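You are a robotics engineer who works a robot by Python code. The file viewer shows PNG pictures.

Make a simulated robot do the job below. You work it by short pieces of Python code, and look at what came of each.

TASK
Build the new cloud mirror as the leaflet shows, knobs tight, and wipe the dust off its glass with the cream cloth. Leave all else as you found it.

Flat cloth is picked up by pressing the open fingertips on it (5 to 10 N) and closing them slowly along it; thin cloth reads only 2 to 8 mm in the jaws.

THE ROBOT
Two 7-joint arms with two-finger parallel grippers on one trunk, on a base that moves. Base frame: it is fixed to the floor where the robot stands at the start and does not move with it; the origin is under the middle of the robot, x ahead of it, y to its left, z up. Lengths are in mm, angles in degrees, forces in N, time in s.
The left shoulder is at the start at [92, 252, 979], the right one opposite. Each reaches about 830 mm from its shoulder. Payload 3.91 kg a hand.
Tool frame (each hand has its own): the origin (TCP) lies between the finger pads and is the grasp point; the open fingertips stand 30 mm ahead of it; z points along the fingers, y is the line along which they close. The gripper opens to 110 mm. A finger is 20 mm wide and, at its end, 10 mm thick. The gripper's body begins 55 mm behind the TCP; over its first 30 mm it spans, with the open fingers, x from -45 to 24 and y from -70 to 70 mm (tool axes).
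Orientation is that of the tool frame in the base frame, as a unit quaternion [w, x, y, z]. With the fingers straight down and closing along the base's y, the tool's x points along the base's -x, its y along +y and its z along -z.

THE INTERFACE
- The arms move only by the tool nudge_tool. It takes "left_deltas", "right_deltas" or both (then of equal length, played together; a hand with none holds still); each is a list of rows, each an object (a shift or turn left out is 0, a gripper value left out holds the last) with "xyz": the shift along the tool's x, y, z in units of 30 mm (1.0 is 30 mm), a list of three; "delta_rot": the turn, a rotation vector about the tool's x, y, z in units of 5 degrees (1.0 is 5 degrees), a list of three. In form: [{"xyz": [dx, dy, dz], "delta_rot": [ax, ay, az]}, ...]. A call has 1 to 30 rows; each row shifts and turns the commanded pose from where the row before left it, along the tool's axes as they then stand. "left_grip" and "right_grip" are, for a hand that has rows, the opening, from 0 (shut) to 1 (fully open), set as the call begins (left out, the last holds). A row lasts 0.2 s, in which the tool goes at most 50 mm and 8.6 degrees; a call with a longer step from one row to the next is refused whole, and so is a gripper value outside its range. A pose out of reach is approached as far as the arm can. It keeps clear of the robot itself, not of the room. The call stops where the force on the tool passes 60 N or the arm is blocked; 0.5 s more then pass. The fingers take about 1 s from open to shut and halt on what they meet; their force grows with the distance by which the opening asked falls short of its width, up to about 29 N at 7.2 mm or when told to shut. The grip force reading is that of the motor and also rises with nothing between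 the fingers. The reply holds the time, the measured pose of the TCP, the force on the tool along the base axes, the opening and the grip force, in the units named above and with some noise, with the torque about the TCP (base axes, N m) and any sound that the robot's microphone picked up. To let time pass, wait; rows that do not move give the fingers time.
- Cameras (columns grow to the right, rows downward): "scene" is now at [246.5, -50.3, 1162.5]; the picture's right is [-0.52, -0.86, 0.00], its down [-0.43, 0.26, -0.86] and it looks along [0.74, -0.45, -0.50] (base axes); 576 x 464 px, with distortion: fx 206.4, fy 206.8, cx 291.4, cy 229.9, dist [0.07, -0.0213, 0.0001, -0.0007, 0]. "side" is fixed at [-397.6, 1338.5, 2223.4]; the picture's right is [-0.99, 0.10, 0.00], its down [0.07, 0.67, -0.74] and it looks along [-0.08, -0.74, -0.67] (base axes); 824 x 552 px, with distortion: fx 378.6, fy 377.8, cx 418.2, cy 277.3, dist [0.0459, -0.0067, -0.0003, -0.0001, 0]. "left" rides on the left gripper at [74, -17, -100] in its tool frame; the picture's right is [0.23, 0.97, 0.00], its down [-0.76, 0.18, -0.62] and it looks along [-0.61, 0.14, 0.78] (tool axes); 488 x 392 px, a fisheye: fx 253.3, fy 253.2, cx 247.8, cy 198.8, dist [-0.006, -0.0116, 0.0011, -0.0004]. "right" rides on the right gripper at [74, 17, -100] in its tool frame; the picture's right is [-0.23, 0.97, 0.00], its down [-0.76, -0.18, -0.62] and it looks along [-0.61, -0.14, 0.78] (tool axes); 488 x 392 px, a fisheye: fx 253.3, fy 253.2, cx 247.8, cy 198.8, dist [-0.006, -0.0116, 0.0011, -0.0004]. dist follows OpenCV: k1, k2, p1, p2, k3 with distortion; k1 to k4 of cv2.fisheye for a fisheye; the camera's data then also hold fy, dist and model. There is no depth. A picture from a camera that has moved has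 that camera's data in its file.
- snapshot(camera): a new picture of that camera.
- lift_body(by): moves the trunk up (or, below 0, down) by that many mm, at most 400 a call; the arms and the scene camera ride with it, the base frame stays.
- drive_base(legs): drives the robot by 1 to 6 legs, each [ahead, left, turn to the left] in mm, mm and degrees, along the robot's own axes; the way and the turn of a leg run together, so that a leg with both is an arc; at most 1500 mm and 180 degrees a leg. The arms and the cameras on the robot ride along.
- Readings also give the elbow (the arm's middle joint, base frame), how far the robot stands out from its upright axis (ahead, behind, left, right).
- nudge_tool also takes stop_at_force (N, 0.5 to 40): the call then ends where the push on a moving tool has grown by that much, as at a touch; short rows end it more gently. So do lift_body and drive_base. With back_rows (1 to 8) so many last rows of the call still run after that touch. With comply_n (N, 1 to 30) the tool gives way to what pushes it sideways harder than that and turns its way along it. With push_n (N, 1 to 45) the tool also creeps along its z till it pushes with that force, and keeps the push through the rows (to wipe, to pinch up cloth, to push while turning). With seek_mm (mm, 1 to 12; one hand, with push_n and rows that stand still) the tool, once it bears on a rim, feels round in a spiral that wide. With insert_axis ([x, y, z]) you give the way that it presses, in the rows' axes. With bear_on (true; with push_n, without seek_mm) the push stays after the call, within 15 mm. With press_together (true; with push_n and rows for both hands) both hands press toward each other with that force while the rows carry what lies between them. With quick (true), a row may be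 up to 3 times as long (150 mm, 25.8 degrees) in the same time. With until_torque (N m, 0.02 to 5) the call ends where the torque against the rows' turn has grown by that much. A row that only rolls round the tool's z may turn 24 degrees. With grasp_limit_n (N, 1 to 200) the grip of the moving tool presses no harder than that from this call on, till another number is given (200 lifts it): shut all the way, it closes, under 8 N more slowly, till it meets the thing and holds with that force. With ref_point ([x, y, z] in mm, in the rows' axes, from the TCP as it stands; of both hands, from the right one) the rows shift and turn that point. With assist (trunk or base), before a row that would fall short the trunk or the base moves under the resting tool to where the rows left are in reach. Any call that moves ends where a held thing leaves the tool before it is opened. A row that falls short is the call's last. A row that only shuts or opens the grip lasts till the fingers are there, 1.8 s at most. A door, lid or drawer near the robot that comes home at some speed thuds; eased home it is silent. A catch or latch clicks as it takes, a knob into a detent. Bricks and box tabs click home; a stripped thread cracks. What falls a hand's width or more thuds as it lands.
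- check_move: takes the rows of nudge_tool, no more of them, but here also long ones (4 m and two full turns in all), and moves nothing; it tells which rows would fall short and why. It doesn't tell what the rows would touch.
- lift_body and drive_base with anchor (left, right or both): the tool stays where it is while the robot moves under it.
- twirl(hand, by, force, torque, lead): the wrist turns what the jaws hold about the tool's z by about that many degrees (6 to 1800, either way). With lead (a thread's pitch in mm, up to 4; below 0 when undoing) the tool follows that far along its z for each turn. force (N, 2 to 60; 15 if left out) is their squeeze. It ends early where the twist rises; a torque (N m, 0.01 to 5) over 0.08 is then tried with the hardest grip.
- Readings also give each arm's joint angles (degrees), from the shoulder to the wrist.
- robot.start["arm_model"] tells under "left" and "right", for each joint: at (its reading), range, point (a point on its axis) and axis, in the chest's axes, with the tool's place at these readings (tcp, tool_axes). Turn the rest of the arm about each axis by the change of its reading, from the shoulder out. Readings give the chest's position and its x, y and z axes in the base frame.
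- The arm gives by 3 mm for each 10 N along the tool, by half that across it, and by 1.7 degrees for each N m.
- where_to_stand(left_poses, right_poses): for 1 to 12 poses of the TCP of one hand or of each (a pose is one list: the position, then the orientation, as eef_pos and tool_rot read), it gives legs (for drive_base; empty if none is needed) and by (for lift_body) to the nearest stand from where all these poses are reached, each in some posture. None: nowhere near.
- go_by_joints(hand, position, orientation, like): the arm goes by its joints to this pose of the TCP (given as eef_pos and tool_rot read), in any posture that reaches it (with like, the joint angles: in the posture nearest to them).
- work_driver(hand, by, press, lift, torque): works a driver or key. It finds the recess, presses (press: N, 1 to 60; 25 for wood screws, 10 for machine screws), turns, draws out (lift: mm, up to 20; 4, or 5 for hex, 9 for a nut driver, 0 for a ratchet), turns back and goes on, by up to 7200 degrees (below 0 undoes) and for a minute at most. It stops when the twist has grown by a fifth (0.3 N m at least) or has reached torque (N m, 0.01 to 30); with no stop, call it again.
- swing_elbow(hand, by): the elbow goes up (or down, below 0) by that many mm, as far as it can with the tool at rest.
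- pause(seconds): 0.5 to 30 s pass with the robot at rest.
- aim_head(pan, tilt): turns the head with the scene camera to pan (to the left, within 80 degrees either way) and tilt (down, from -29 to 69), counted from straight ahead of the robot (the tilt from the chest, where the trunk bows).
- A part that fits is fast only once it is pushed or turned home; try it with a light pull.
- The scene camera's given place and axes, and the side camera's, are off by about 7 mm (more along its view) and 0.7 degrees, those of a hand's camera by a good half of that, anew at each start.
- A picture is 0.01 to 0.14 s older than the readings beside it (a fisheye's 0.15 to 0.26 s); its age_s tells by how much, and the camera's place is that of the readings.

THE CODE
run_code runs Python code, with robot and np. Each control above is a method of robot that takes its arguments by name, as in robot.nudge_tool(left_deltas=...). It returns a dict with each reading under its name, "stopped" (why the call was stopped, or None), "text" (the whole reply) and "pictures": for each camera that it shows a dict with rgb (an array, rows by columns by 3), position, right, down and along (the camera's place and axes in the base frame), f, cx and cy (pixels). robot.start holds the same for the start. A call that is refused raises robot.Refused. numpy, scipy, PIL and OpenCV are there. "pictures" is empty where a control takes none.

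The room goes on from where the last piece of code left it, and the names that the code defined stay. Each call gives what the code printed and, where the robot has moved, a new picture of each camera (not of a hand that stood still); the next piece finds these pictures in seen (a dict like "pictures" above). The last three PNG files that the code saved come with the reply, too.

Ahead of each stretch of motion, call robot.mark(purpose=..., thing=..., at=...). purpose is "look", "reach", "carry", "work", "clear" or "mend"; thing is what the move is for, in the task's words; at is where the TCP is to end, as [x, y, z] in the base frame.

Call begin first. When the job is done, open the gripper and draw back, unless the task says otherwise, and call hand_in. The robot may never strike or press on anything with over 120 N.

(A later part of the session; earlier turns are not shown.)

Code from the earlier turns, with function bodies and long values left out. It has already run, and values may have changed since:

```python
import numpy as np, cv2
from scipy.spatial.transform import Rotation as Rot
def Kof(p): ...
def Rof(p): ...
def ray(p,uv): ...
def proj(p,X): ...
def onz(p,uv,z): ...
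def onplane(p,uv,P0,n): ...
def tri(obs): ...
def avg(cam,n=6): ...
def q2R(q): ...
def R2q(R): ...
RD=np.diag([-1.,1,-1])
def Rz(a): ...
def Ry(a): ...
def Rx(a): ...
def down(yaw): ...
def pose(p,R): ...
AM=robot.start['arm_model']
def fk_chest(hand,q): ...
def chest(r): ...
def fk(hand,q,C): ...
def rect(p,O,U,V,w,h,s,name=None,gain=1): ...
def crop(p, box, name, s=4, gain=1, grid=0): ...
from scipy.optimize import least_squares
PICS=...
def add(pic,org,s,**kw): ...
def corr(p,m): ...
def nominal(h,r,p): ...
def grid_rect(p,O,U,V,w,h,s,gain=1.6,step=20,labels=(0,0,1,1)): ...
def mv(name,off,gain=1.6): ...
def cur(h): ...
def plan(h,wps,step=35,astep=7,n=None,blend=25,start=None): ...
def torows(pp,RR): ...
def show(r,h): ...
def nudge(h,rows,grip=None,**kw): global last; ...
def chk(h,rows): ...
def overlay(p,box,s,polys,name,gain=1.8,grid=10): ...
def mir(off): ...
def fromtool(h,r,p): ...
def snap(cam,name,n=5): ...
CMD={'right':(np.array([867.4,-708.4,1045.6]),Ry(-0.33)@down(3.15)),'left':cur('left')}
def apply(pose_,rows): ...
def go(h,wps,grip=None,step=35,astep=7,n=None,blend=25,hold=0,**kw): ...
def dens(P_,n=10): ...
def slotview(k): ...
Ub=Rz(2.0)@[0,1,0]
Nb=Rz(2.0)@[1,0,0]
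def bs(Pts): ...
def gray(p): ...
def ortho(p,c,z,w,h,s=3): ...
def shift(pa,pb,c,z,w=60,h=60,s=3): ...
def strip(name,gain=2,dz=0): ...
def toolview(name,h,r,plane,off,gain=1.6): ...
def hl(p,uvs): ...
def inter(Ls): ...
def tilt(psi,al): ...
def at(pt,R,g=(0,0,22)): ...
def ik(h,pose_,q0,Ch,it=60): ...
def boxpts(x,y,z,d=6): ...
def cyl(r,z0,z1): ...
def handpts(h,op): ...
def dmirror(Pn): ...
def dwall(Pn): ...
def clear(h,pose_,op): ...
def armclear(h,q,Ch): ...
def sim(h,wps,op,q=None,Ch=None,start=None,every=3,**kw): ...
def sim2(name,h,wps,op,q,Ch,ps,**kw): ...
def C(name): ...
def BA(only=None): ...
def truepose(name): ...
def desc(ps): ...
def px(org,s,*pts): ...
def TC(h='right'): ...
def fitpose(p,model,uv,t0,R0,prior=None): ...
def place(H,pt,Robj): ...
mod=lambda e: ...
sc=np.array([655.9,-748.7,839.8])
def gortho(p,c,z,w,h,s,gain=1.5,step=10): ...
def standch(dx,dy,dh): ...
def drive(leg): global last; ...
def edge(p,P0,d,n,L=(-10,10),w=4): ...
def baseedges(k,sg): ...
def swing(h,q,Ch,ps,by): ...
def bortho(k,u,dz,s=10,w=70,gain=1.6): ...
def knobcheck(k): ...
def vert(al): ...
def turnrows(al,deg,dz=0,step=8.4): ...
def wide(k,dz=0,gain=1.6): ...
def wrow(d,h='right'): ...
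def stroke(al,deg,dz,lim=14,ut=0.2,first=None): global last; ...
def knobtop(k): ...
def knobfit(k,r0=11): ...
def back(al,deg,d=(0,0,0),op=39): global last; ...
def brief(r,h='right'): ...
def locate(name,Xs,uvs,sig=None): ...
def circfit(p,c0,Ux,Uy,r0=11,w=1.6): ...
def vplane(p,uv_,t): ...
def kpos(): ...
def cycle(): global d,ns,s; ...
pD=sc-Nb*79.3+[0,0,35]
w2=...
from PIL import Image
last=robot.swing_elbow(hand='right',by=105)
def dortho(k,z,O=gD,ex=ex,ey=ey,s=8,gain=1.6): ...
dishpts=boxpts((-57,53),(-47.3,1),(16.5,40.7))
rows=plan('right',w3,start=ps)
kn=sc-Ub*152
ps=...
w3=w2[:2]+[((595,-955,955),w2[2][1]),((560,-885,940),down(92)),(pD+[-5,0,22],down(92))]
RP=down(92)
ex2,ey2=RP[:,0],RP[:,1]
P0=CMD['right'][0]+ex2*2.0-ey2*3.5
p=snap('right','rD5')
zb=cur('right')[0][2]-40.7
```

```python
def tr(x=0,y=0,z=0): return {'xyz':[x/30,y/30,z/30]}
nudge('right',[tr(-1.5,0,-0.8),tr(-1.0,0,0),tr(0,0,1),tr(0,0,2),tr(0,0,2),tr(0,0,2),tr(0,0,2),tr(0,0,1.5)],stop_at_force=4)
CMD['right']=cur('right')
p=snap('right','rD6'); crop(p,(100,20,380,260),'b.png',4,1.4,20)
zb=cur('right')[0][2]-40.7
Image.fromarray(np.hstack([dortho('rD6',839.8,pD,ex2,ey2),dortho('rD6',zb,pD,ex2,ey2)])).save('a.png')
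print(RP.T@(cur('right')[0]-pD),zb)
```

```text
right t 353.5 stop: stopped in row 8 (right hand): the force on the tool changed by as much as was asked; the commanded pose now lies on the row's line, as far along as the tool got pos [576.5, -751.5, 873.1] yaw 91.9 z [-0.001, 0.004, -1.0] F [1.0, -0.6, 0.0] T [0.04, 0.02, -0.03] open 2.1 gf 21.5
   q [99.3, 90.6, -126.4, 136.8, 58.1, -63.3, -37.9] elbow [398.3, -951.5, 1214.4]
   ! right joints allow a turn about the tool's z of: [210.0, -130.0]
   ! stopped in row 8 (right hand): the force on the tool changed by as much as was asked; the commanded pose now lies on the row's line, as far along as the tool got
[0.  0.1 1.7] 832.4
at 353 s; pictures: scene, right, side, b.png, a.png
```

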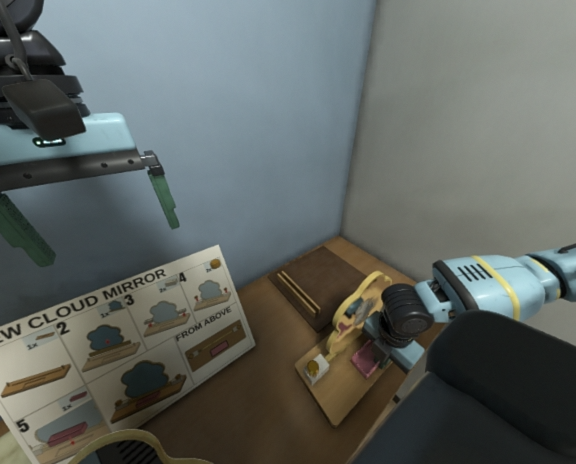

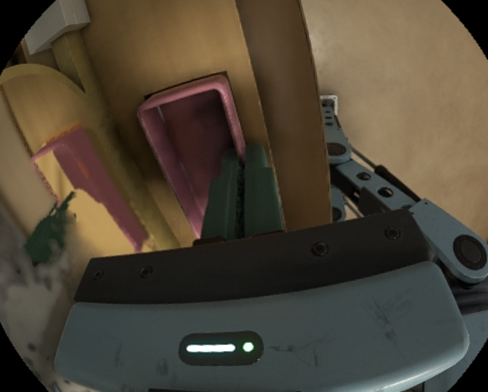

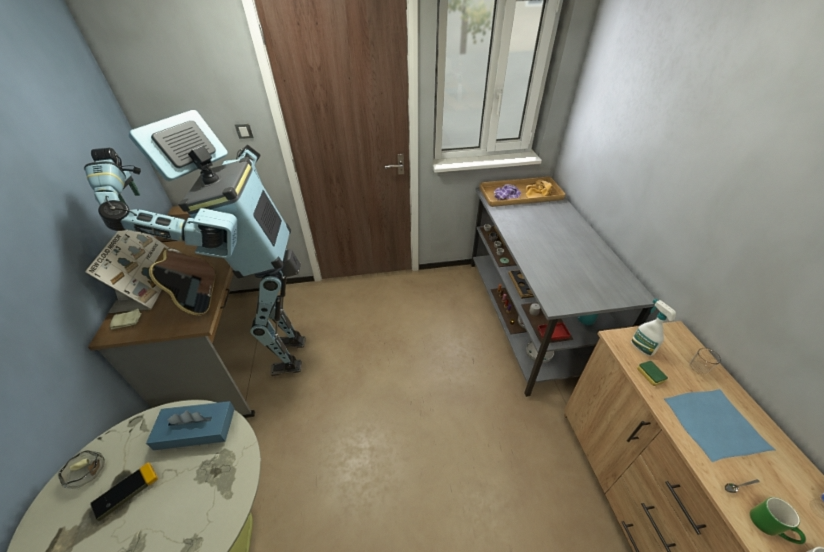

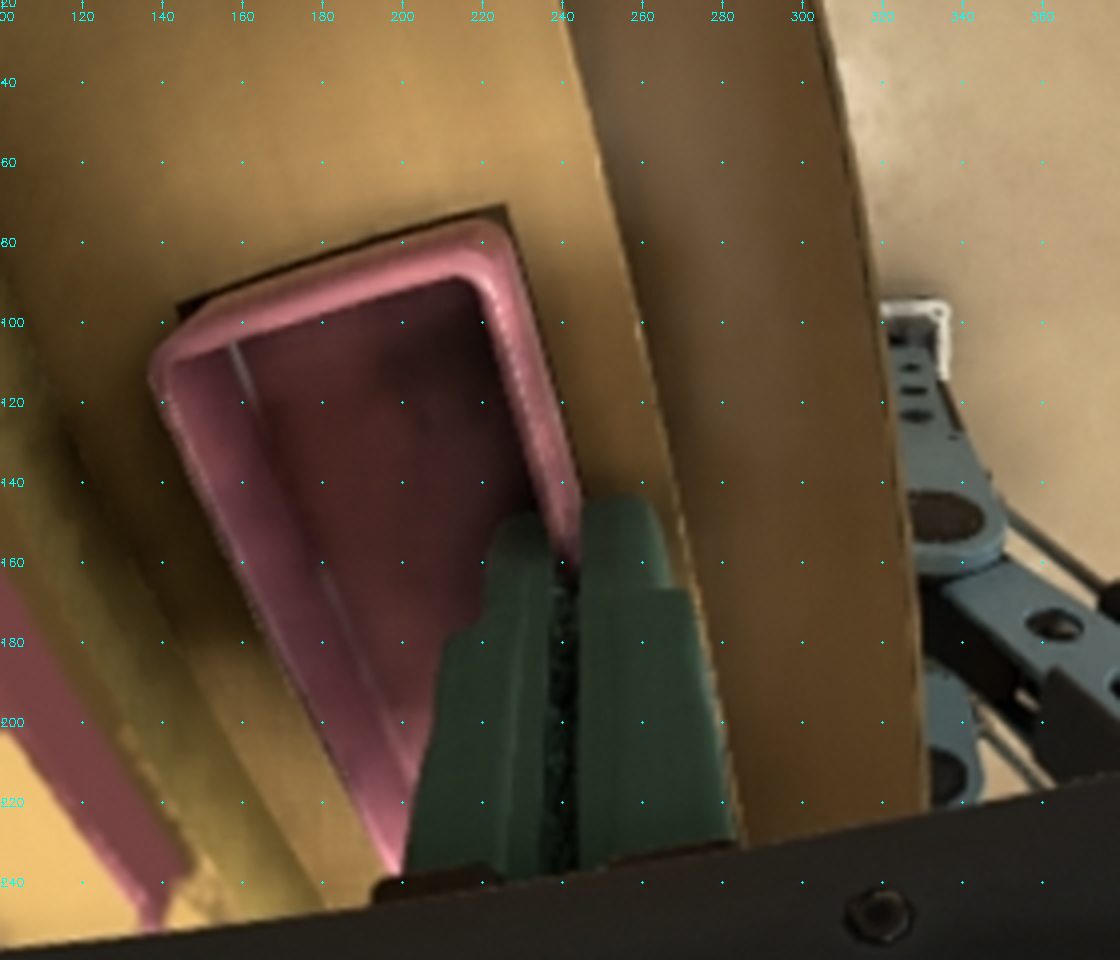

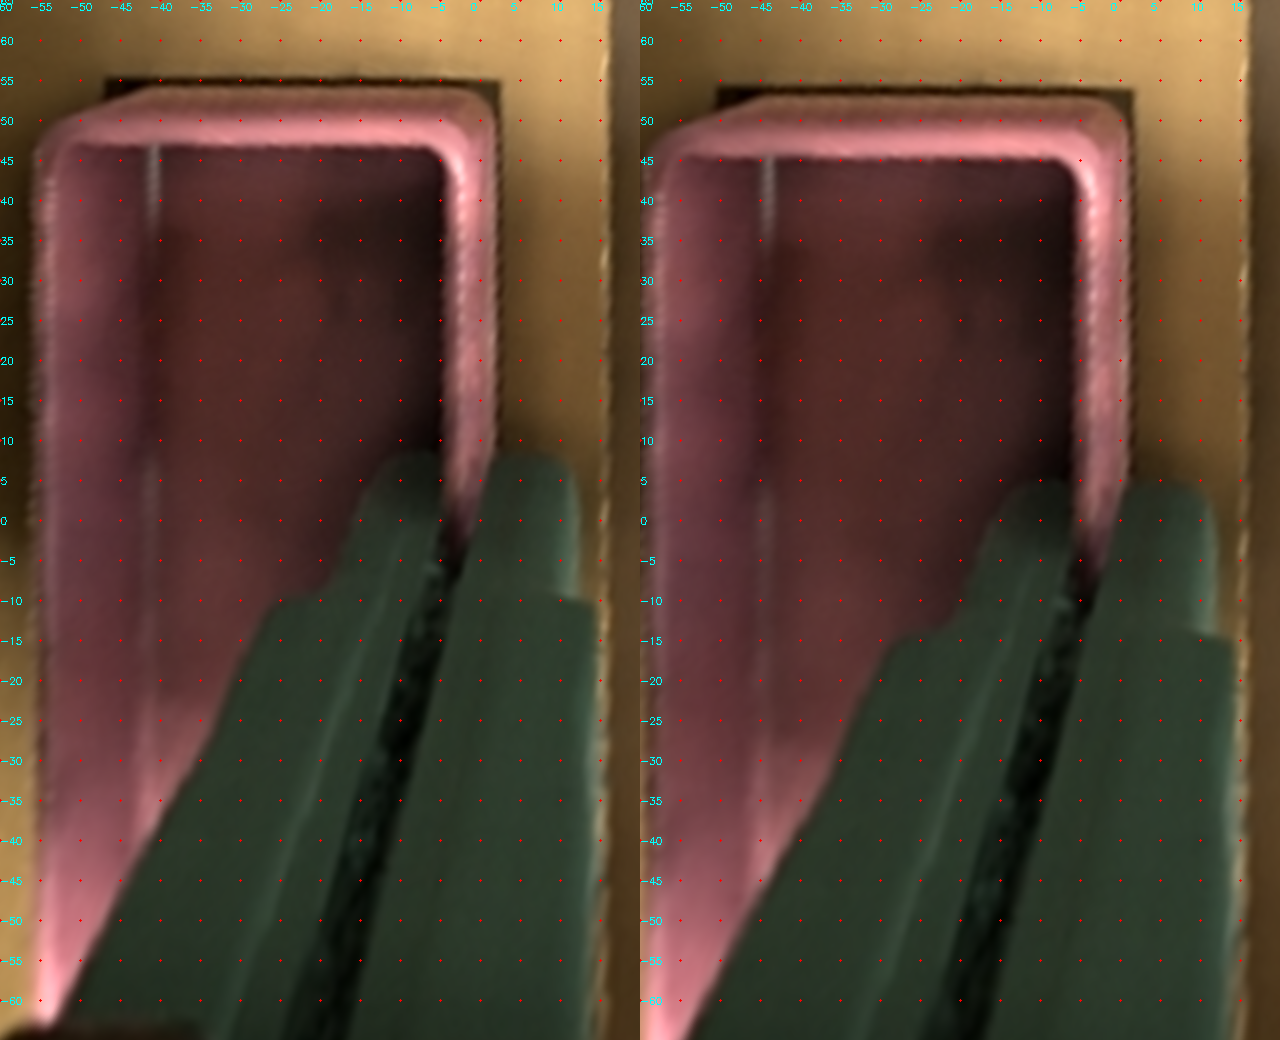

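```python
p=snap('left','lC0',8)
uv=proj(p,[877,-34,830]); print(uv)
crop(p,(0,0,488,392),'b.png',2,1.3)
Image.fromarray(gortho(p,(860,-50),830,320,320,3,1.5,20)).save('a.png')
print(robot.start['text'][:1500])
for h in ('left',):
    print(np.array(AM[h]['point']),np.array(AM[h]['axis']),AM[h]['range'],AM[h]['tcp'])
    P_=fk(h,np.array(last[h+'_joint angles']),chest(last)); print(P_[2],P_[0],np.linalg.norm(np.diff(np.vstack([P_[2],P_[0]]),axis=0),axis=1))
print(list(PICS))
```

```text
[370.5 137.8]
time: 0.0
left_eef_pos: [432.8, -7.2, 1042.2]
left_tool_rot: [0.0, -0.001, 1.0, 0.0]
left_force: [0.7, -0.1, 0.0]
left_torque: [-0.02, 0.02, -0.01]
left_opening: 109.9
left_grasp_force: 0.0
left_joint angles: [145.8, 7.8, -67.5, 89.6, -69.7, 113.9, -90.0]
left_elbow: [402.0, 267.8, 1098.2]
right_eef_pos: [447.8, -423.6, 990.6]
right_tool_rot: [0.0, 0.0, 1.0, -0.001]
right_force: [-0.5, -0.5, -0.5]
right_torque: [-0.05, 0.01, 0.02]
right_opening: 110.0
right_grasp_force: 0.1
right_joint angles: [22.8, 120.0, 28.2, 103.7, 121.0, -93.6, 25.8]
right_elbow: [160.2, -532.0, 1146.0]
trunk travel left (down, up): [-238.0, 277.0]
robot x, y, heading: [-2.0, 1.3, -0.1]
stands out: [497.0, 322.0, 337.0, 612.0]
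chest position: [75.8, 0.5, 990.7]
chest axes: [[0.8, 0.0, -0.6], [0.0, 1.0, 0.0], [0.6, 0.0, 0.8]]
head pan, tilt: [-31.0, 30.2]
[[ 20.  182.    0. ]
 [ 20.  252.    0. ]
 [ 75.6 265.5  81.8]
 [198.  269.4 282.3]
 [190.9 183.8 338.7]
 [140.4  -7.2 406.5]
 [173.4  -7.2 362.5]] [[ 0.  -1.   0. ]
 [-0.8  0.   0.6]
 [-0.6 -0.1 -0.8]
 [ 0.8 -0.4 -0.5]
 [ 0.2  0.9 -0.3]
 [ 0.8  0.   0.6]
 [-0.6  0.   0.8]] [[-66.0, 170.0], [-23.0, 147.0], [-147.0, 147.0], [2.0, 144.0], [-164.0, 164.0], [-115.0, 115.0], [-172.0, 172.0]] [254.4, -7.3, 254.5]
[[ 378.9 -186.7 1233.9]
 [ 378.8 -116.7 1233.9]
 [ 473.3 -107.3 1264.8]
 [ 693.1 -113.5 1347.4]
 [ 741.6 -190.7 1394.8]
 [ 786.  -375.2 1482. ]
 [ 786.  -375.2 1427. ]] [ 786.  -375.2 1292. ] [ 70.   99.8 234.9 102.8 208.9  55.  135. ]
['S1', 'S2', 'R1', 'R2', 'L2', 'R0', 'S0', 'R3', 'R4', 'R5', 'L5', 'S5', 'R6', 'L6', 'S6', 'R7', 'L7', 'S7', 'R8', 'L8', 'S8', 'R9', 'S9', 'L9', 'R10', 'R11', 'S11', 'R12', 'R13', 'R14', 'R15', 'R16', 'S16', 'R17', 'R18', 'R19', 'S19', 'R20', 'R21', 'S21', 'R22', 'R23', 'R24', 'S24', 'L24', 'R25', 'S26', 'R27', 'S27', 'R28', 'R29', 'S30', 'R30', 'R31', 'S31', 'R32', 'R33', 'R34', 'R35', 'R36', 'K5', 'K6', 'K7', 'K8', 'K9', 'K10', 'K11', 'K12', 'R37', 'T0', 'T1', 'T2', 'L38', 'sD0', 'rD0', 'dD0', 'rD1', 'rD2', 'rD3', 'rD4', 'rD5', 'rD6', 'lC0']
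at 353 s; pictures: b.png, a.png
```

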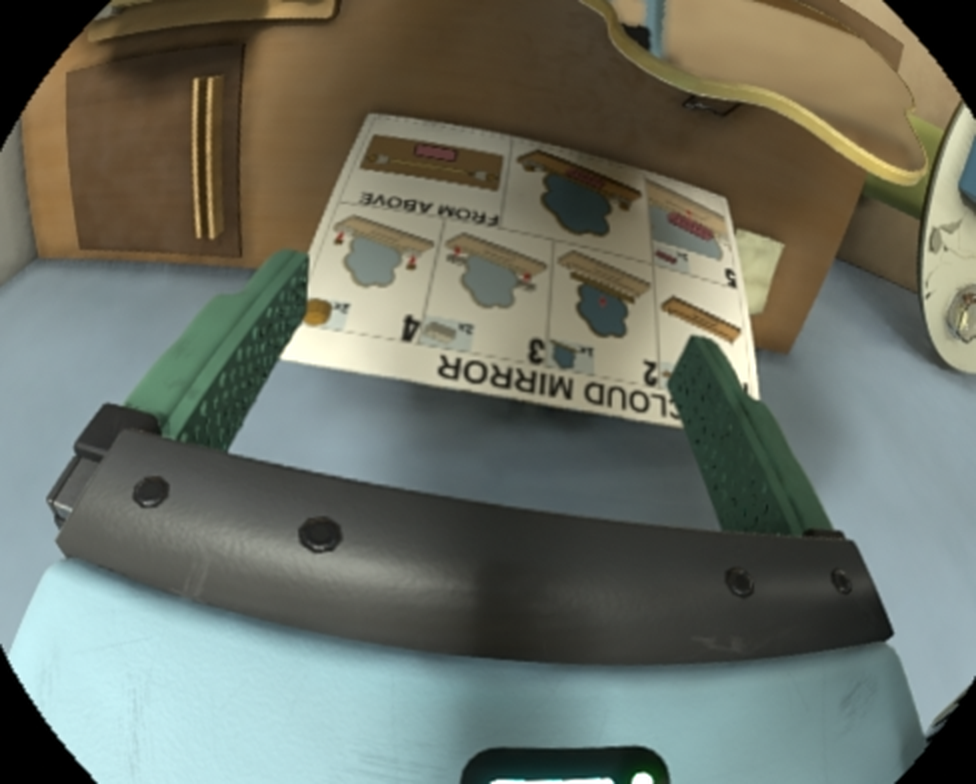

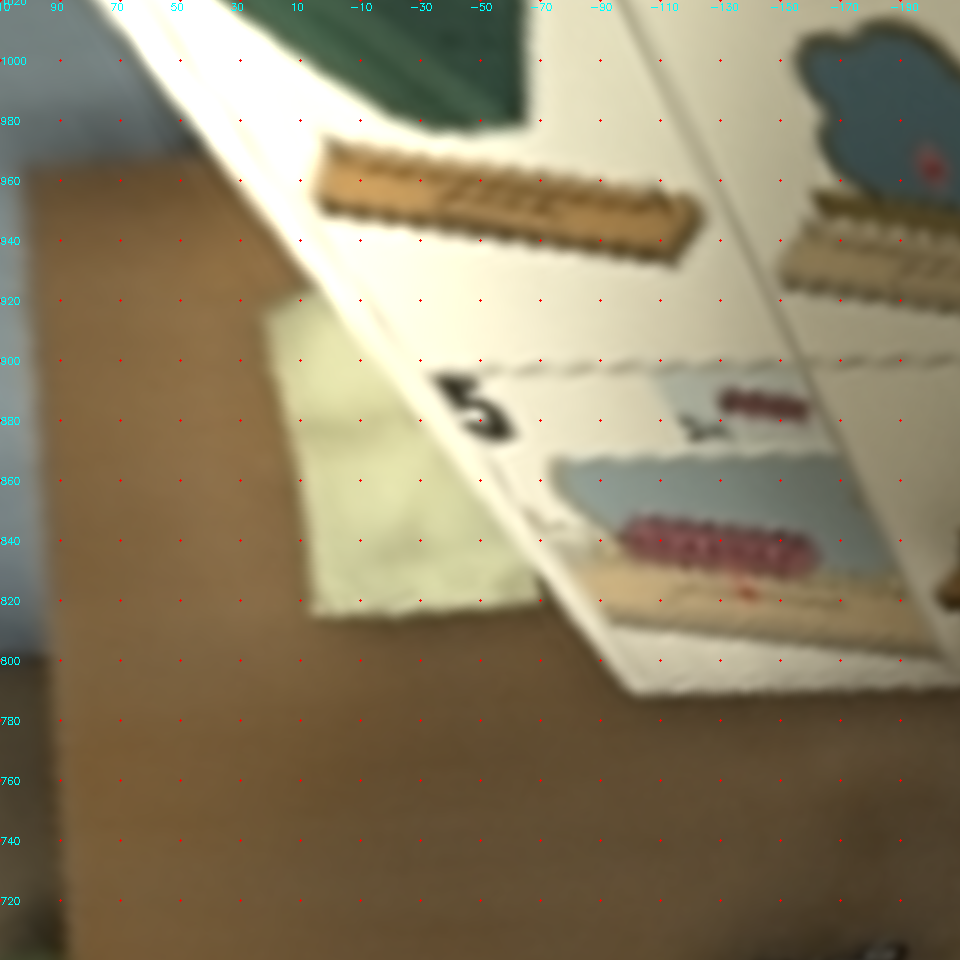

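```python
ps_=avg('side',10)
crop(ps_,(80,220,230,360),'b.png',7,1.3,10)
ims=[]
for k in ['S0','S1','S2','L2','L5','S5','L6','L7','L8','L9','S9','L24']:
    p=C(k); uv=proj(p,[877,-34,830]); print(k,p['position'].round(),uv.round())
    x,y=uv.round().astype(int); ims.append(crop(p,(x-40,y-40,x+40,y+40),None,4,1.3))
Image.fromarray(np.vstack([np.hstack(ims[i:i+4]) for i in (0,4,8)])).save('a.png')
```

```text
S0 [ 262.  -61. 1150.] [175. 239.]
S1 [ 193.  -60. 1363.] [190. 279.]
S2 [ 510. -524. 1353.] [ -9. 438.]
L2 [ 690. -485. 1335.] [400. 165.]
L5 [ 690. -484. 1335.] [400. 164.]
S5 [ 510. -524. 1353.] [ -8. 438.]
L6 [ 690. -484. 1335.] [400. 164.]
L7 [ 690. -484. 1335.] [400. 164.]
L8 [ 689. -482. 1334.] [399. 165.]
L9 [ 722. -429. 1334.] [390. 148.]
S9 [ 541. -468. 1355.] [-17. 467.]
L24 [ 698. -299. 1384.] [337. 134.]
at 353 s; pictures: b.png, a.png
```

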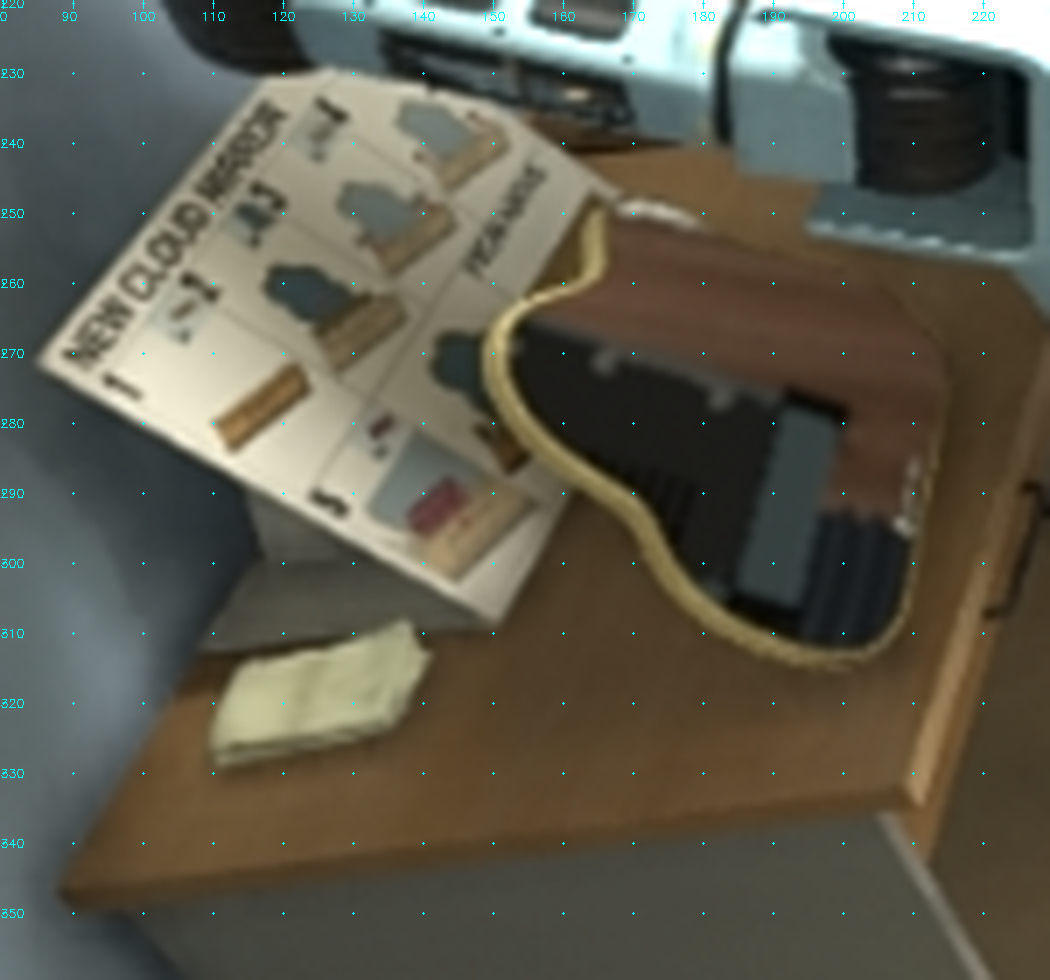

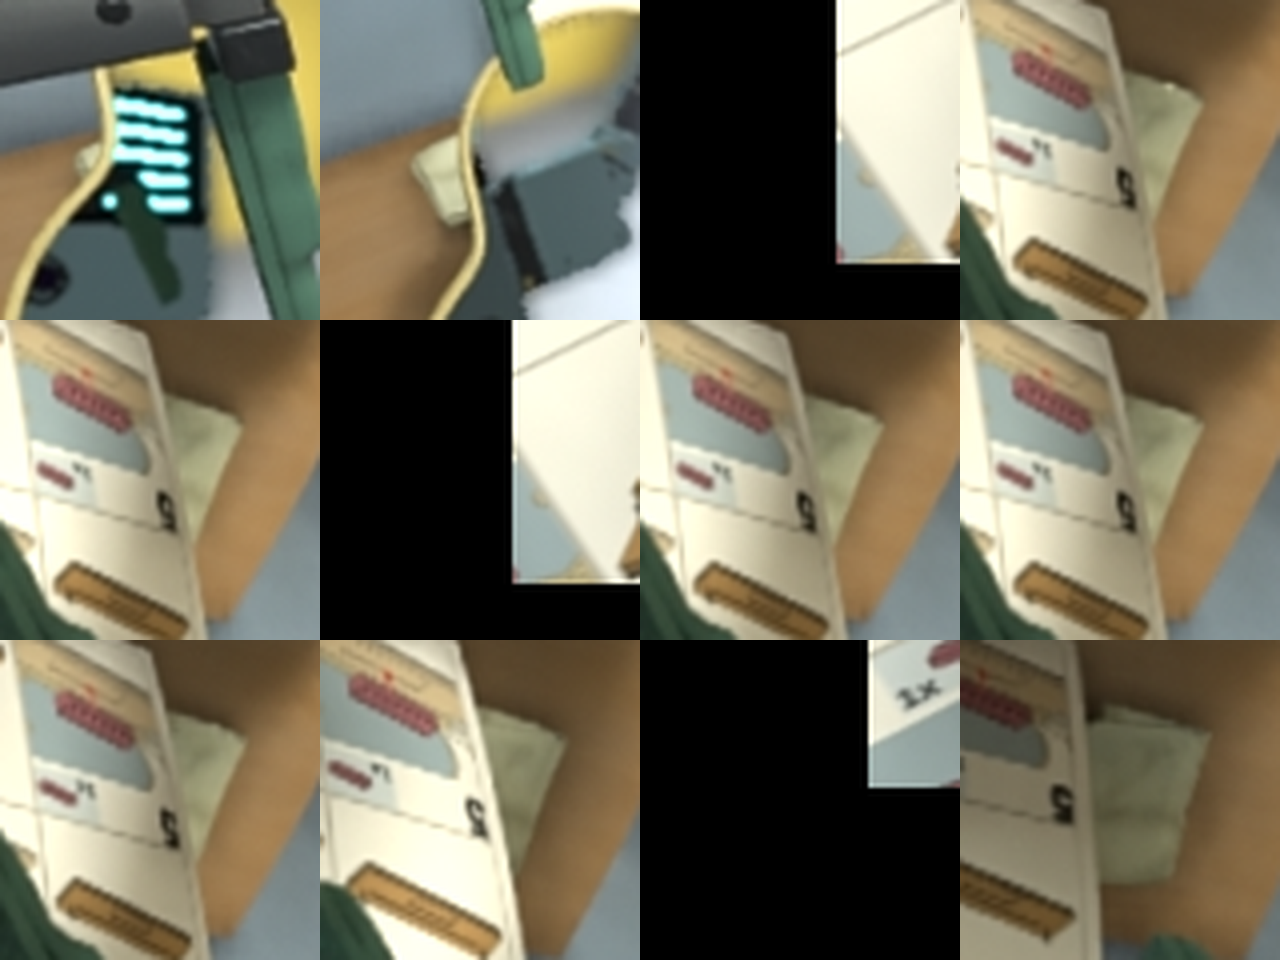

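```python
SD=ps_
o_px=px((80,220),7,(590,200),(590,270),(520,295),(485,350),(500,430),(560,480),(625,520),(660,590),(730,645),(820,670),(890,650),(915,590),(925,480),(945,370),(900,290),(800,255),(700,220),(630,200))
print('desk corner',onz(SD,px((80,220),7,(60,885),(905,785)),818),'leaflet bl',onz(SD,px((80,220),7,(497,625)),820),'cloth',onz(SD,px((80,220),7,(212,750),(245,660),(405,622),(385,712)),835),onz(SD,px((80,220),7,(218,768),(390,728),(430,660)),819))
pL=C('lC0'); print(onz(pL,np.array([[790,350],[728,195],[368,114]])/2,819))
print('leaflet tl',tri([(SD,px((80,220),7,(37,362))[0]),(pL,np.array([762,430])/2)]))
crop(pL,(270,0,488,130),'b.png',5,1.3,10)
crop(C('S1'),(150,200,350,400),'a.png',5,1.2,10)
print(onz(SD,px((80,220),7,(915,590),(925,480),(945,370)),820))
```

```text
desk corner [[966.9 101.  818. ]
 [466.3  73.7 818. ]] leaflet bl [[ 790.6 -107.3  820. ]] cloth [[ 913.2    8.   835. ]
 [ 931.1  -75.2  835. ]
 [ 841.1 -101.5  835. ]
 [ 817.5  -15.1  835. ]] [[916.7   9.8 819. ]
 [821.9 -15.1 819. ]
 [822.7 -78.  819. ]]
[[ 961.8  114.5  819. ]
 [ 786.3  -92.3  819. ]
 [ 803.  -517.1  819. ]]
leaflet tl (array([ 932.4,  -99.7, 1085.5]), [[1.1, 0.3], [-0.0, 2.2]])
[[ 513.4 -112.4  820. ]
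 [ 540.6 -231.1  820. ]
 [ 562.6 -360.   820. ]]
at 353 s; pictures: b.png, a.png
```

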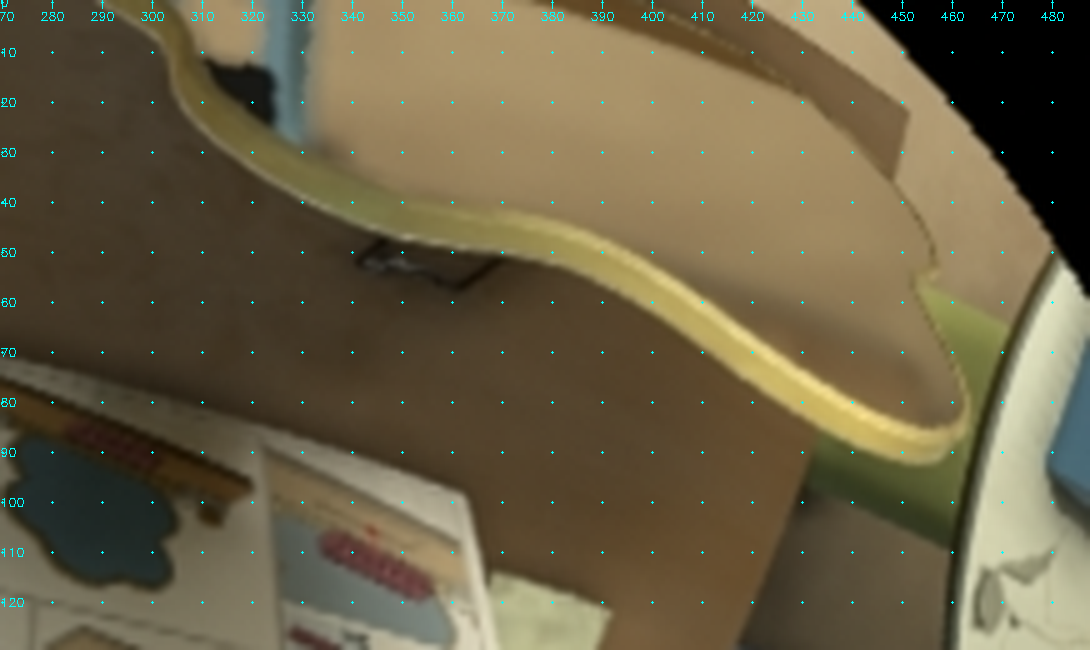

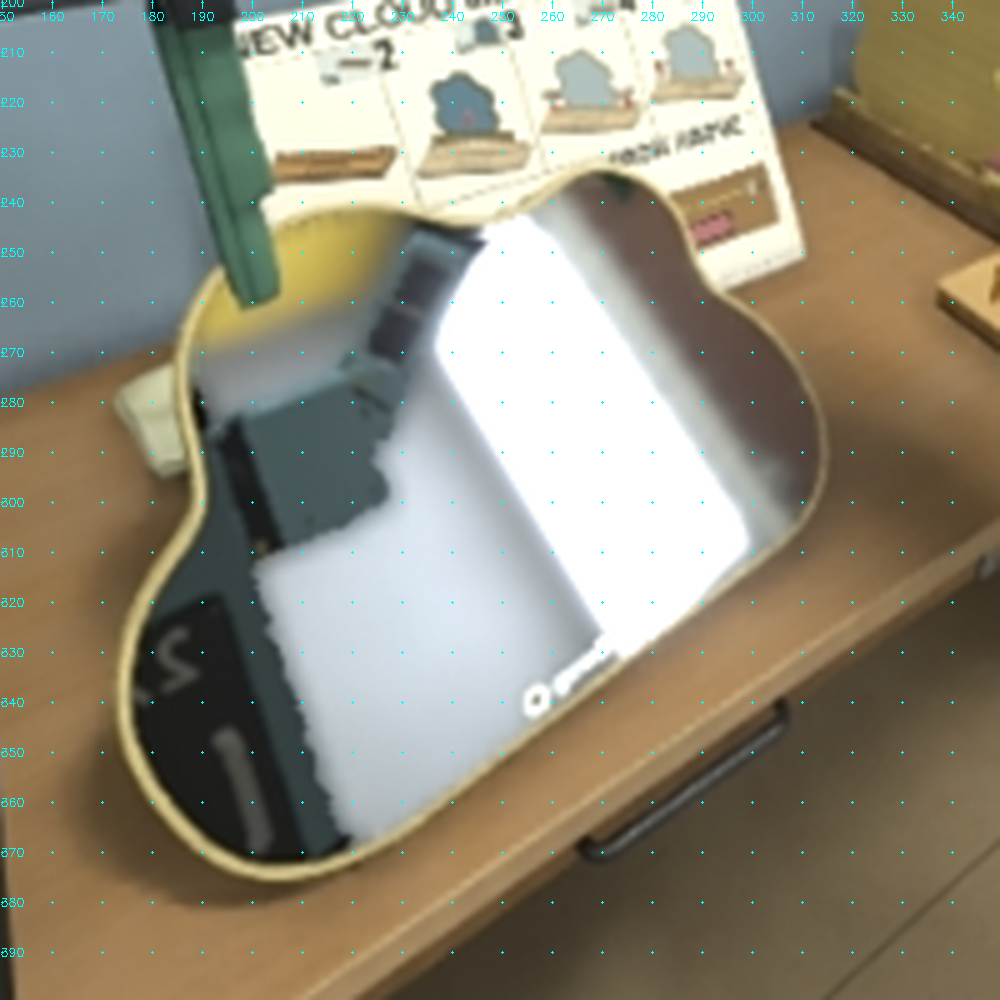

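```python
p1=C('S1')
o1=px((150,200),5,(400,845),(280,878),(200,848),(135,760),(125,680),(150,590),(200,510),(185,380),(195,295),(270,225),(360,207),(470,222),(590,172),(670,200),(720,295),(790,345),(826,450),(800,525),(740,577))
b0_,b1_=onz(p1,o1[[0,-1]],824); print(b0_,b1_)
from scipy.spatial import cKDTree
def dense(P,n=12): return np.vstack([np.linspace(P[i],P[i+1],n) for i in range(len(P)-1)])
oL=px((270,0),5,(180,60),(240,145),(400,215),(520,220),(700,310),(830,410),(930,445),(968,405))
best=[]
for lean in range(10,45,2):
    u=(b1_-b0_)/np.linalg.norm(b1_-b0_); hN=np.cross([0,0,1],u); v=np.cos(np.radians(lean))*np.array([0,0,1.])+np.sin(np.radians(lean))*hN
    O=dense(onplane(p1,o1,b0_,np.cross(u,v)))
    e1=cKDTree(proj(SD,O)).query(o_px[:11])[0].mean(); e2=cKDTree(proj(pL,O)).query(oL)[0].mean(); best.append((e1+e2,lean,O)); print(lean,round(e1,1),round(e2,1))
OM=min(best,key=lambda t:t[0])[2]; print(OM[::12].round())
```

```text
[508.2 -71.5 824. ] [ 547.4 -288.7  824. ]
10 12.8 54.5
12 11.6 53.0
14 10.5 51.0
16 9.5 46.6
18 8.4 41.0
20 7.4 35.4
22 6.5 29.7
24 5.6 24.0
26 4.7 18.3
28 3.8 12.9
30 2.9 7.8
32 2.2 3.5
34 1.6 2.7
36 1.5 6.3
38 1.9 10.7
40 2.5 14.8
42 3.0 18.2
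44 3.4 21.4
[[ 508.  -71.  824.]
 [ 512.  -22.  843.]
 [ 526.    3.  870.]
 [ 551.   17.  910.]
 [ 570.   13.  937.]
 [ 590.   -4.  961.]
 [ 607.  -30.  979.]
 [ 641.  -39. 1027.]
 [ 664.  -53. 1056.]
 [ 682.  -93. 1072.]
 [ 686. -137. 1066.]
 [ 679. -191. 1041.]
 [ 693. -271. 1041.]
 [ 681. -319. 1011.]
 [ 645. -334.  954.]
 [ 623. -375.  911.]
 [ 582. -377.  851.]
 [ 558. -341.  826.]]
at 353 s; pictures: none, as the robot has not moved
```

```python
def quad(a,b,c,d,n=40,m=40): 
    a,b,c,d=map(np.array,(a,b,c,d)); return np.linspace(np.linspace(a,b,n),np.linspace(d,c,n),m).reshape(-1,3)
LF=dict(bl=np.array([788,-96,820.]),tl=np.array([930,-93,1086.]),br=np.array([803,-517,820.]),tr=np.array([945,-514,1086.]))
def mkobs():
    global OB
    cm=OM.mean(0)
    OB={'old':cKDTree(np.vstack([cm+(OM-cm)*s+[d,0,-d*.66] for s in np.linspace(0.05,1,20) for d in (0,8)])),
    'leaf':cKDTree(quad(LF['bl'],LF['tl'],LF['tr'],LF['br'],150,60)),
    'base':cKDTree(np.vstack([sc+b@np.array([Nb,Ub,[0,0,1]]) for b in (boxpts((-95,45),(-174,174),(-20,0)),boxpts((-82,-33),(-55,55),(0,18)),boxpts((-15,15),(120,168),(0,46)),boxpts((-15,15),(-168,-120),(0,46)))])),
    'desk':cKDTree(quad((460,90,818),(970,115,818),(1041,-1081,818),(543,-1112,818),50,110))}
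mkobs()
def armpts(h,q,Ch):
    p,R,pts=fk(h,q,Ch); A=np.linspace(pts[1],pts[3],12); B=np.linspace(pts[3],pts[5],16)
    return np.vstack([A,B]),np.r_[[60]*11,79,79,[66]*12,55,50,48]
def allclear(h,q,Ch,op,extra=None):
    p,R,pts=fk(h,q,Ch); H=np.vstack(list(handpts(h,op).values())+([extra] if extra is not None else [])); H=p+H@R.T; W,r=armpts(h,q,Ch); o={}
    for k,t in OB.items(): o[k]=(int(t.query(H)[0].min()),int((t.query(W)[0]-r).min()))
    o['new']=(int(dmirror(H).min()),int((dmirror(W)-r).min())); o['wall']=(int(dwall(H).min()),int((dwall(W)-r).min()))
    return o
def stand(x,y,hd,dz=0):
    c,A=chest(last); b=np.array(last['robot x, y, heading']); b0=np.array([b[0],b[1],0]); R=Rz(hd-b[2]); return (R@(c-b0)+[x,y,dz],R@A)
def sim3(name,h,wps,op,q,Ch,ps,verbose=0,extra=None,**kw):
    rows=plan(h,wps,start=ps,**kw); W={};err=0; rg=np.array(AM[h]['range']); mg=999*np.ones(7)
    for i,r in enumerate(rows):
        ps=apply(ps,[r]); q,e=ik(h,ps,q,Ch); err+=e>5e-3; mg=np.minimum(mg,np.minimum(q-rg[:,0],rg[:,1]-q))
        cl=allclear(h,q,Ch,op,extra)
        for k in cl: W[k]=np.minimum(W.get(k,cl[k]),cl[k]).tolist()
        if verbose and (i%verbose==0 or i==len(rows)-1): print('  ',i,ps[0].round(),'ERR' if e>5e-3 else '',q.round().astype(int).tolist(),fk(h,q,Ch)[2][3].round(),{k:v for k,v in cl.items() if min(v)<90})
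    print(name,len(rows),'ERR%d'%err if err else '',{k:v for k,v in W.items() if min(v)<90},'q',q.round().astype(int).tolist(),'mg',mg.round().astype(int).tolist(),'elb',fk(h,q,Ch)[2][3].round()); return q,ps
def wipeR(roll): # tool z along +Nb ; roll 0: camera up
    z=Nb; x=np.array([0,0,1.]); R=np.array([x,np.cross(z,x),z]).T; return R@Rz(roll)
gC=np.array([873,-28,851.]); RC=down(9)
def G(u,z,gap=0): P=sc+Nb*(-6.5-33-gap)+Ub*u; P[2]=z; return P
qL=np.array(last['left_joint angles'])
for st in ((194,-437,-50),(200,-400,-40),(220,-400,-60),(230,-370,-50)):
    print('== stand',st); Ch=stand(*st); ps=fk('left',qL,Ch)[:2]; print('hand',ps[0].round(),'shoulder',fk('left',qL,Ch)[2][1].round())
    q,ps=sim3('in','left',[((820,-60,1200),down(0)),((865,0,1060),RC),(gC+[0,10,60],RC),(gC,RC)],92,qL,Ch,ps)
    q1,ps1=sim3('out','left',[(gC+[0,20,50],RC),((850,0,1120),RC),((760,-170,1190),down(-5)),((600,-450,1170),down(-20))],80,q,Ch,ps)
    for roll in (90,-90,135,-135):
        sim3('wipe%d'%roll,'left',[(G(30,1010,90),wipeR(roll)),(G(0,961,20),wipeR(roll)),(G(0,961),wipeR(roll))],80,q1,Ch,ps1)
```

```text
== stand (194, -437, -50)
hand [ 466. -775. 1292.] shoulder [ 404. -297. 1234.]
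in 39 ERR2 {'old': [92, 34], 'leaf': [0, 23], 'desk': [3, 175], 'wall': [53, 56]} q [101, 104, -130, 64, -68, 53, -168] mg [0, 22, 17, 16, 82, 0, 4] elb [ 620.  -42. 1217.]
out 27  {'old': [90, 39], 'leaf': [2, 28], 'desk': [12, 184], 'wall': [52, 56]} q [88, 70, -42, 140, -67, 115, -77] mg [69, 20, 20, 4, 82, 0, 4] elb [ 725. -205. 1220.]
wipe90 26 ERR15 {'old': [165, 82], 'base': [34, 131], 'desk': [73, 121], 'new': [3, 105]} q [103, -15, -147, 78, -123, 114, 64] mg [46, 0, 0, 0, 30, 0, 96] elb [ 532. -605. 1208.]
wipe-90 22 ERR4 {'base': [34, 131], 'desk': [73, 121], 'new': [3, 105]} q [103, -15, -147, 78, -123, 114, -116] mg [46, 0, 0, 4, 41, 0, 56] elb [ 532. -605. 1208.]
wipe135 22 ERR11 {'base': [38, 131], 'desk': [72, 121], 'new': [3, 105]} q [103, -15, -147, 78, -123, 114, 19] mg [47, 0, 0, 0, 41, 0, 97] elb [ 532. -605. 1208.]
wipe-135 19 ERR3 {'base': [38, 131], 'desk': [47, 121], 'new': [3, 105]} q [103, -15, -147, 78, -123, 114, -71] mg [47, 0, 0, 2, 41, 0, 96] elb [ 532. -605. 1208.]
== stand (200, -400, -40)
hand [ 527. -686. 1292.] shoulder [ 383. -226. 1234.]
in 36 ERR1 {'old': [92, 46], 'leaf': [0, 23], 'desk': [3, 175], 'wall': [53, 56]} q [53, 89, -77, 69, -75, 55, -156] mg [0, 30, 23, 26, 87, 0, 16] elb [ 618.   11. 1211.]
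out 27  {'old': [90, 51], 'leaf': [2, 28], 'desk': [12, 184], 'wall': [52, 56]} q [98, 49, -57, 128, -75, 115, -79] mg [72, 34, 70, 14, 88, 0, 15] elb [ 716. -198. 1225.]
wipe90 26 ERR5 {'old': [165, 76], 'base': [34, 124], 'desk': [73, 121], 'new': [3, 115]} q [90, -22, -133, 53, -148, 112, 41] mg [53, 0, 10, 4, 16, 0, 94] elb [ 508. -522. 1144.]
wipe-90 22 ERR6 {'base': [34, 124], 'desk': [73, 121], 'new': [3, 115]} q [90, -22, -133, 53, -148, 112, -139] mg [49, 0, 10, 16, 16, 0, 33] elb [ 508. -522. 1144.]
wipe135 22 ERR5 {'base': [38, 124], 'desk': [72, 121], 'new': [3, 115]} q [90, -22, -133, 53, -148, 112, -4] mg [53, 0, 10, 8, 16, 0, 94] elb [ 508. -522. 1144.]
wipe-135 19 ERR5 {'base': [38, 124], 'desk': [47, 121], 'new': [3, 115]} q [90, -22, -133, 53, -149, 112, -94] mg [51, 0, 9, 16, 15, 0, 78] elb [ 509. -522. 1143.]
== stand (220, -400, -60)
hand [ 429. -780. 1292.] shoulder [ 451. -299. 1234.]
in 40 ERR1 {'old': [92, 2], 'leaf': [0, 23], 'desk': [3, 175], 'wall': [53, 56]} q [125, 133, -122, 78, -101, 71, -161] mg [0, 8, 25, 7, 63, 0, 10] elb [ 583.   -5. 1144.]
out 27 ERR6 {'old': [90, 8], 'leaf': [2, 28], 'desk': [12, 184], 'wall': [52, 56]} q [84, 73, -35, 144, -61, 115, -63] mg [47, 5, 27, 0, 63, 0, 10] elb [ 781. -243. 1219.]
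wipe90 26 ERR19 {'base': [35, 133], 'desk': [71, 126], 'new': [5, 100]} q [104, -11, -147, 79, -116, 115, 67] mg [45, 0, 0, 0, 42, 0, 96] elb [ 545. -619. 1211.]
wipe-90 22 ERR8 {'base': [35, 133], 'desk': [71, 126], 'new': [5, 100]} q [104, -11, -147, 79, -116, 115, -113] mg [46, 0, 0, 0, 48, 0, 59] elb [ 544. -619. 1211.]
wipe135 22 ERR14 {'base': [38, 133], 'desk': [72, 126], 'new': [5, 100]} q [104, -11, -147, 79, -116, 115, 22] mg [46, 0, 0, 0, 48, 0, 111] elb [ 545. -619. 1211.]
wipe-135 19 ERR9 {'base': [39, 133], 'desk': [46, 126], 'new': [5, 100]} q [104, -11, -147, 79, -116, 115, -68] mg [46, 0, 0, 0, 48, 0, 104] elb [ 544. -619. 1211.]
== stand (230, -370, -50)
hand [ 502. -708. 1292.] shoulder [ 440. -230. 1234.]
in 37 ERR1 {'old': [92, 66], 'leaf': [0, 23], 'desk': [3, 175], 'wall': [53, 56]} q [95, 108, -121, 84, -82, 51, -148] mg [0, 21, 26, 15, 79, 0, 22] elb [ 639.   39. 1230.]
out 27  {'old': [90, 69], 'leaf': [2, 28], 'desk': [12, 184], 'wall': [52, 56]} q [96, 53, -53, 135, -70, 114, -65] mg [74, 20, 28, 5, 79, 0, 22] elb [ 774. -235. 1223.]
wipe90 26 ERR7 {'base': [34, 126], 'desk': [73, 121], 'new': [3, 108]} q [95, -22, -143, 56, -129, 113, 50] mg [50, 0, 4, 0, 34, 0, 108] elb [ 521. -547. 1167.]
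wipe-90 22 ERR6 {'base': [34, 126], 'desk': [73, 121], 'new': [3, 108]} q [95, -22, -143, 56, -130, 113, -131] mg [48, 0, 4, 9, 34, 0, 41] elb [ 521. -547. 1167.]
wipe135 22 ERR5 {'base': [38, 126], 'desk': [72, 121], 'new': [3, 108]} q [95, -22, -143, 56, -130, 113, 5] mg [50, 0, 4, 4, 34, 0, 109] elb [ 521. -547. 1167.]
wipe-135 19 ERR5 {'base': [38, 126], 'desk': [47, 121], 'new': [3, 108]} q [95, -22, -143, 56, -130, 113, -86] mg [49, 0, 4, 9, 34, 0, 86] elb [ 522. -547. 1167.]
at 353 s; pictures: none, as the robot has not moved
```

```python
import time
def bestik(h,ps,Ch,seeds):
    rg=np.array(AM[h]['range']); mid=rg.mean(1); hw=(rg[:,1]-rg[:,0])/2; out=[]
    def f(q):
        p,R,_=fk(h,q,Ch); m=np.minimum(q-rg[:,0],rg[:,1]-q)
        return np.r_[(p-ps[0]),300*Rot.from_matrix(ps[1].T@R).as_rotvec(),0.5*np.exp(-m/15)]
    for s in seeds:
        r=least_squares(f,np.clip(s,rg[:,0]+1,rg[:,1]-1),bounds=(rg[:,0],rg[:,1]),max_nfev=40); e=np.linalg.norm(r.fun[:6])
        out.append((np.minimum(r.x-rg[:,0],rg[:,1]-r.x).min() if e<1 else -e,r.x))
    return max(out,key=lambda t:t[0])
def wpose(u,z,roll,a,gap=0):
    R=wipeR(roll)@RD.T@Ry(-a)@RD; P=sc+Nb*(-6.5-gap-3-10*np.sin(np.radians(a)))+Ub*u; P[2]=z
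    return P-30*R[:,2],R
def cpose(a,dz=0,dy=0):
    R=tilt(9,a); return np.array([873,-28+dy,818+3+10*np.sin(np.radians(a))+dz])-30*R[:,2],R
print(cpose(25)[1][:,2],wpose(0,961,-90,25)[1][:,2])
t0=time.time()
for st in ((194,-437,-50),(220,-450,-30),(260,-450,-20),(230,-400,-40),(150,-420,-60)):
    Ch=stand(*st)
    for a in (0,25):
        m1,qa=bestik('left',cpose(a),Ch,[[80,90,-100,65,-70,55,-150]])
        m2,qb=bestik('left',wpose(-45,935,-90,a),Ch,[[90,0,-120,70,-120,90,-110],[40,0,-40,70,0,-60,0]])
        print(st,a,round(m1),qa.round().astype(int).tolist(),round(m2),qb.round().astype(int).tolist(),fk('left',qb,Ch)[2][3].round())
print(time.time()-t0)
```

```text
[ 0.4  0.1 -0.9] [ 0.9 -0.4 -0. ]
(194, -437, -50) 0 5 [104, 104, -131, 64, -70, 54, -167] 12 [46, -11, -49, 59, -72, -100, 2] [ 460. -497.  972.]
(194, -437, -50) 25 39 [48, 108, -104, 89, -119, 7, -101] 24 [46, 10, -68, 86, -56, -91, 0] [ 551. -421.  961.]
(220, -450, -30) 0 11 [70, 79, -87, 61, -81, 61, -161] -18 [61, -23, -90, 46, -36, -104, 15] [ 479. -492. 1035.]
(220, -450, -30) 25 47 [55, 91, -81, 87, -113, 32, -125] 15 [49, -8, -77, 71, -58, -81, 2] [ 500. -407.  971.]
(260, -450, -20) 0 16 [76, 70, -87, 65, -89, 65, -156] -59 [53, -23, -90, 58, -48, -100, 7] [ 495. -436. 1007.]
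(260, -450, -20) 25 44 [72, 82, -92, 90, -120, 40, -124] 5 [46, -18, -83, 64, -60, -78, 3] [ 485. -406.  977.]
(230, -400, -40) 0 21 [71, 94, -97, 78, -77, 52, -151] -21 [66, -23, -90, 38, -29, -105, 18] [ 489. -496. 1052.]
(230, -400, -40) 25 36 [59, 102, -96, 99, -128, 27, -101] 15 [51, -8, -74, 66, -56, -85, 4] [ 522. -414.  980.]
(150, -420, -60) 0 -3 [130, 119, -131, 53, -90, 69, -172] 19 [42, -4, -34, 66, -78, -94, -2] [ 435. -494.  954.]
(150, -420, -60) 25 18 [78, 115, -129, 80, -78, 10, -147] 27 [41, 19, -55, 90, -57, -88, -1] [ 537. -416.  955.]
1.1950182914733887
at 353 s; pictures: none, as the robot has not moved
```

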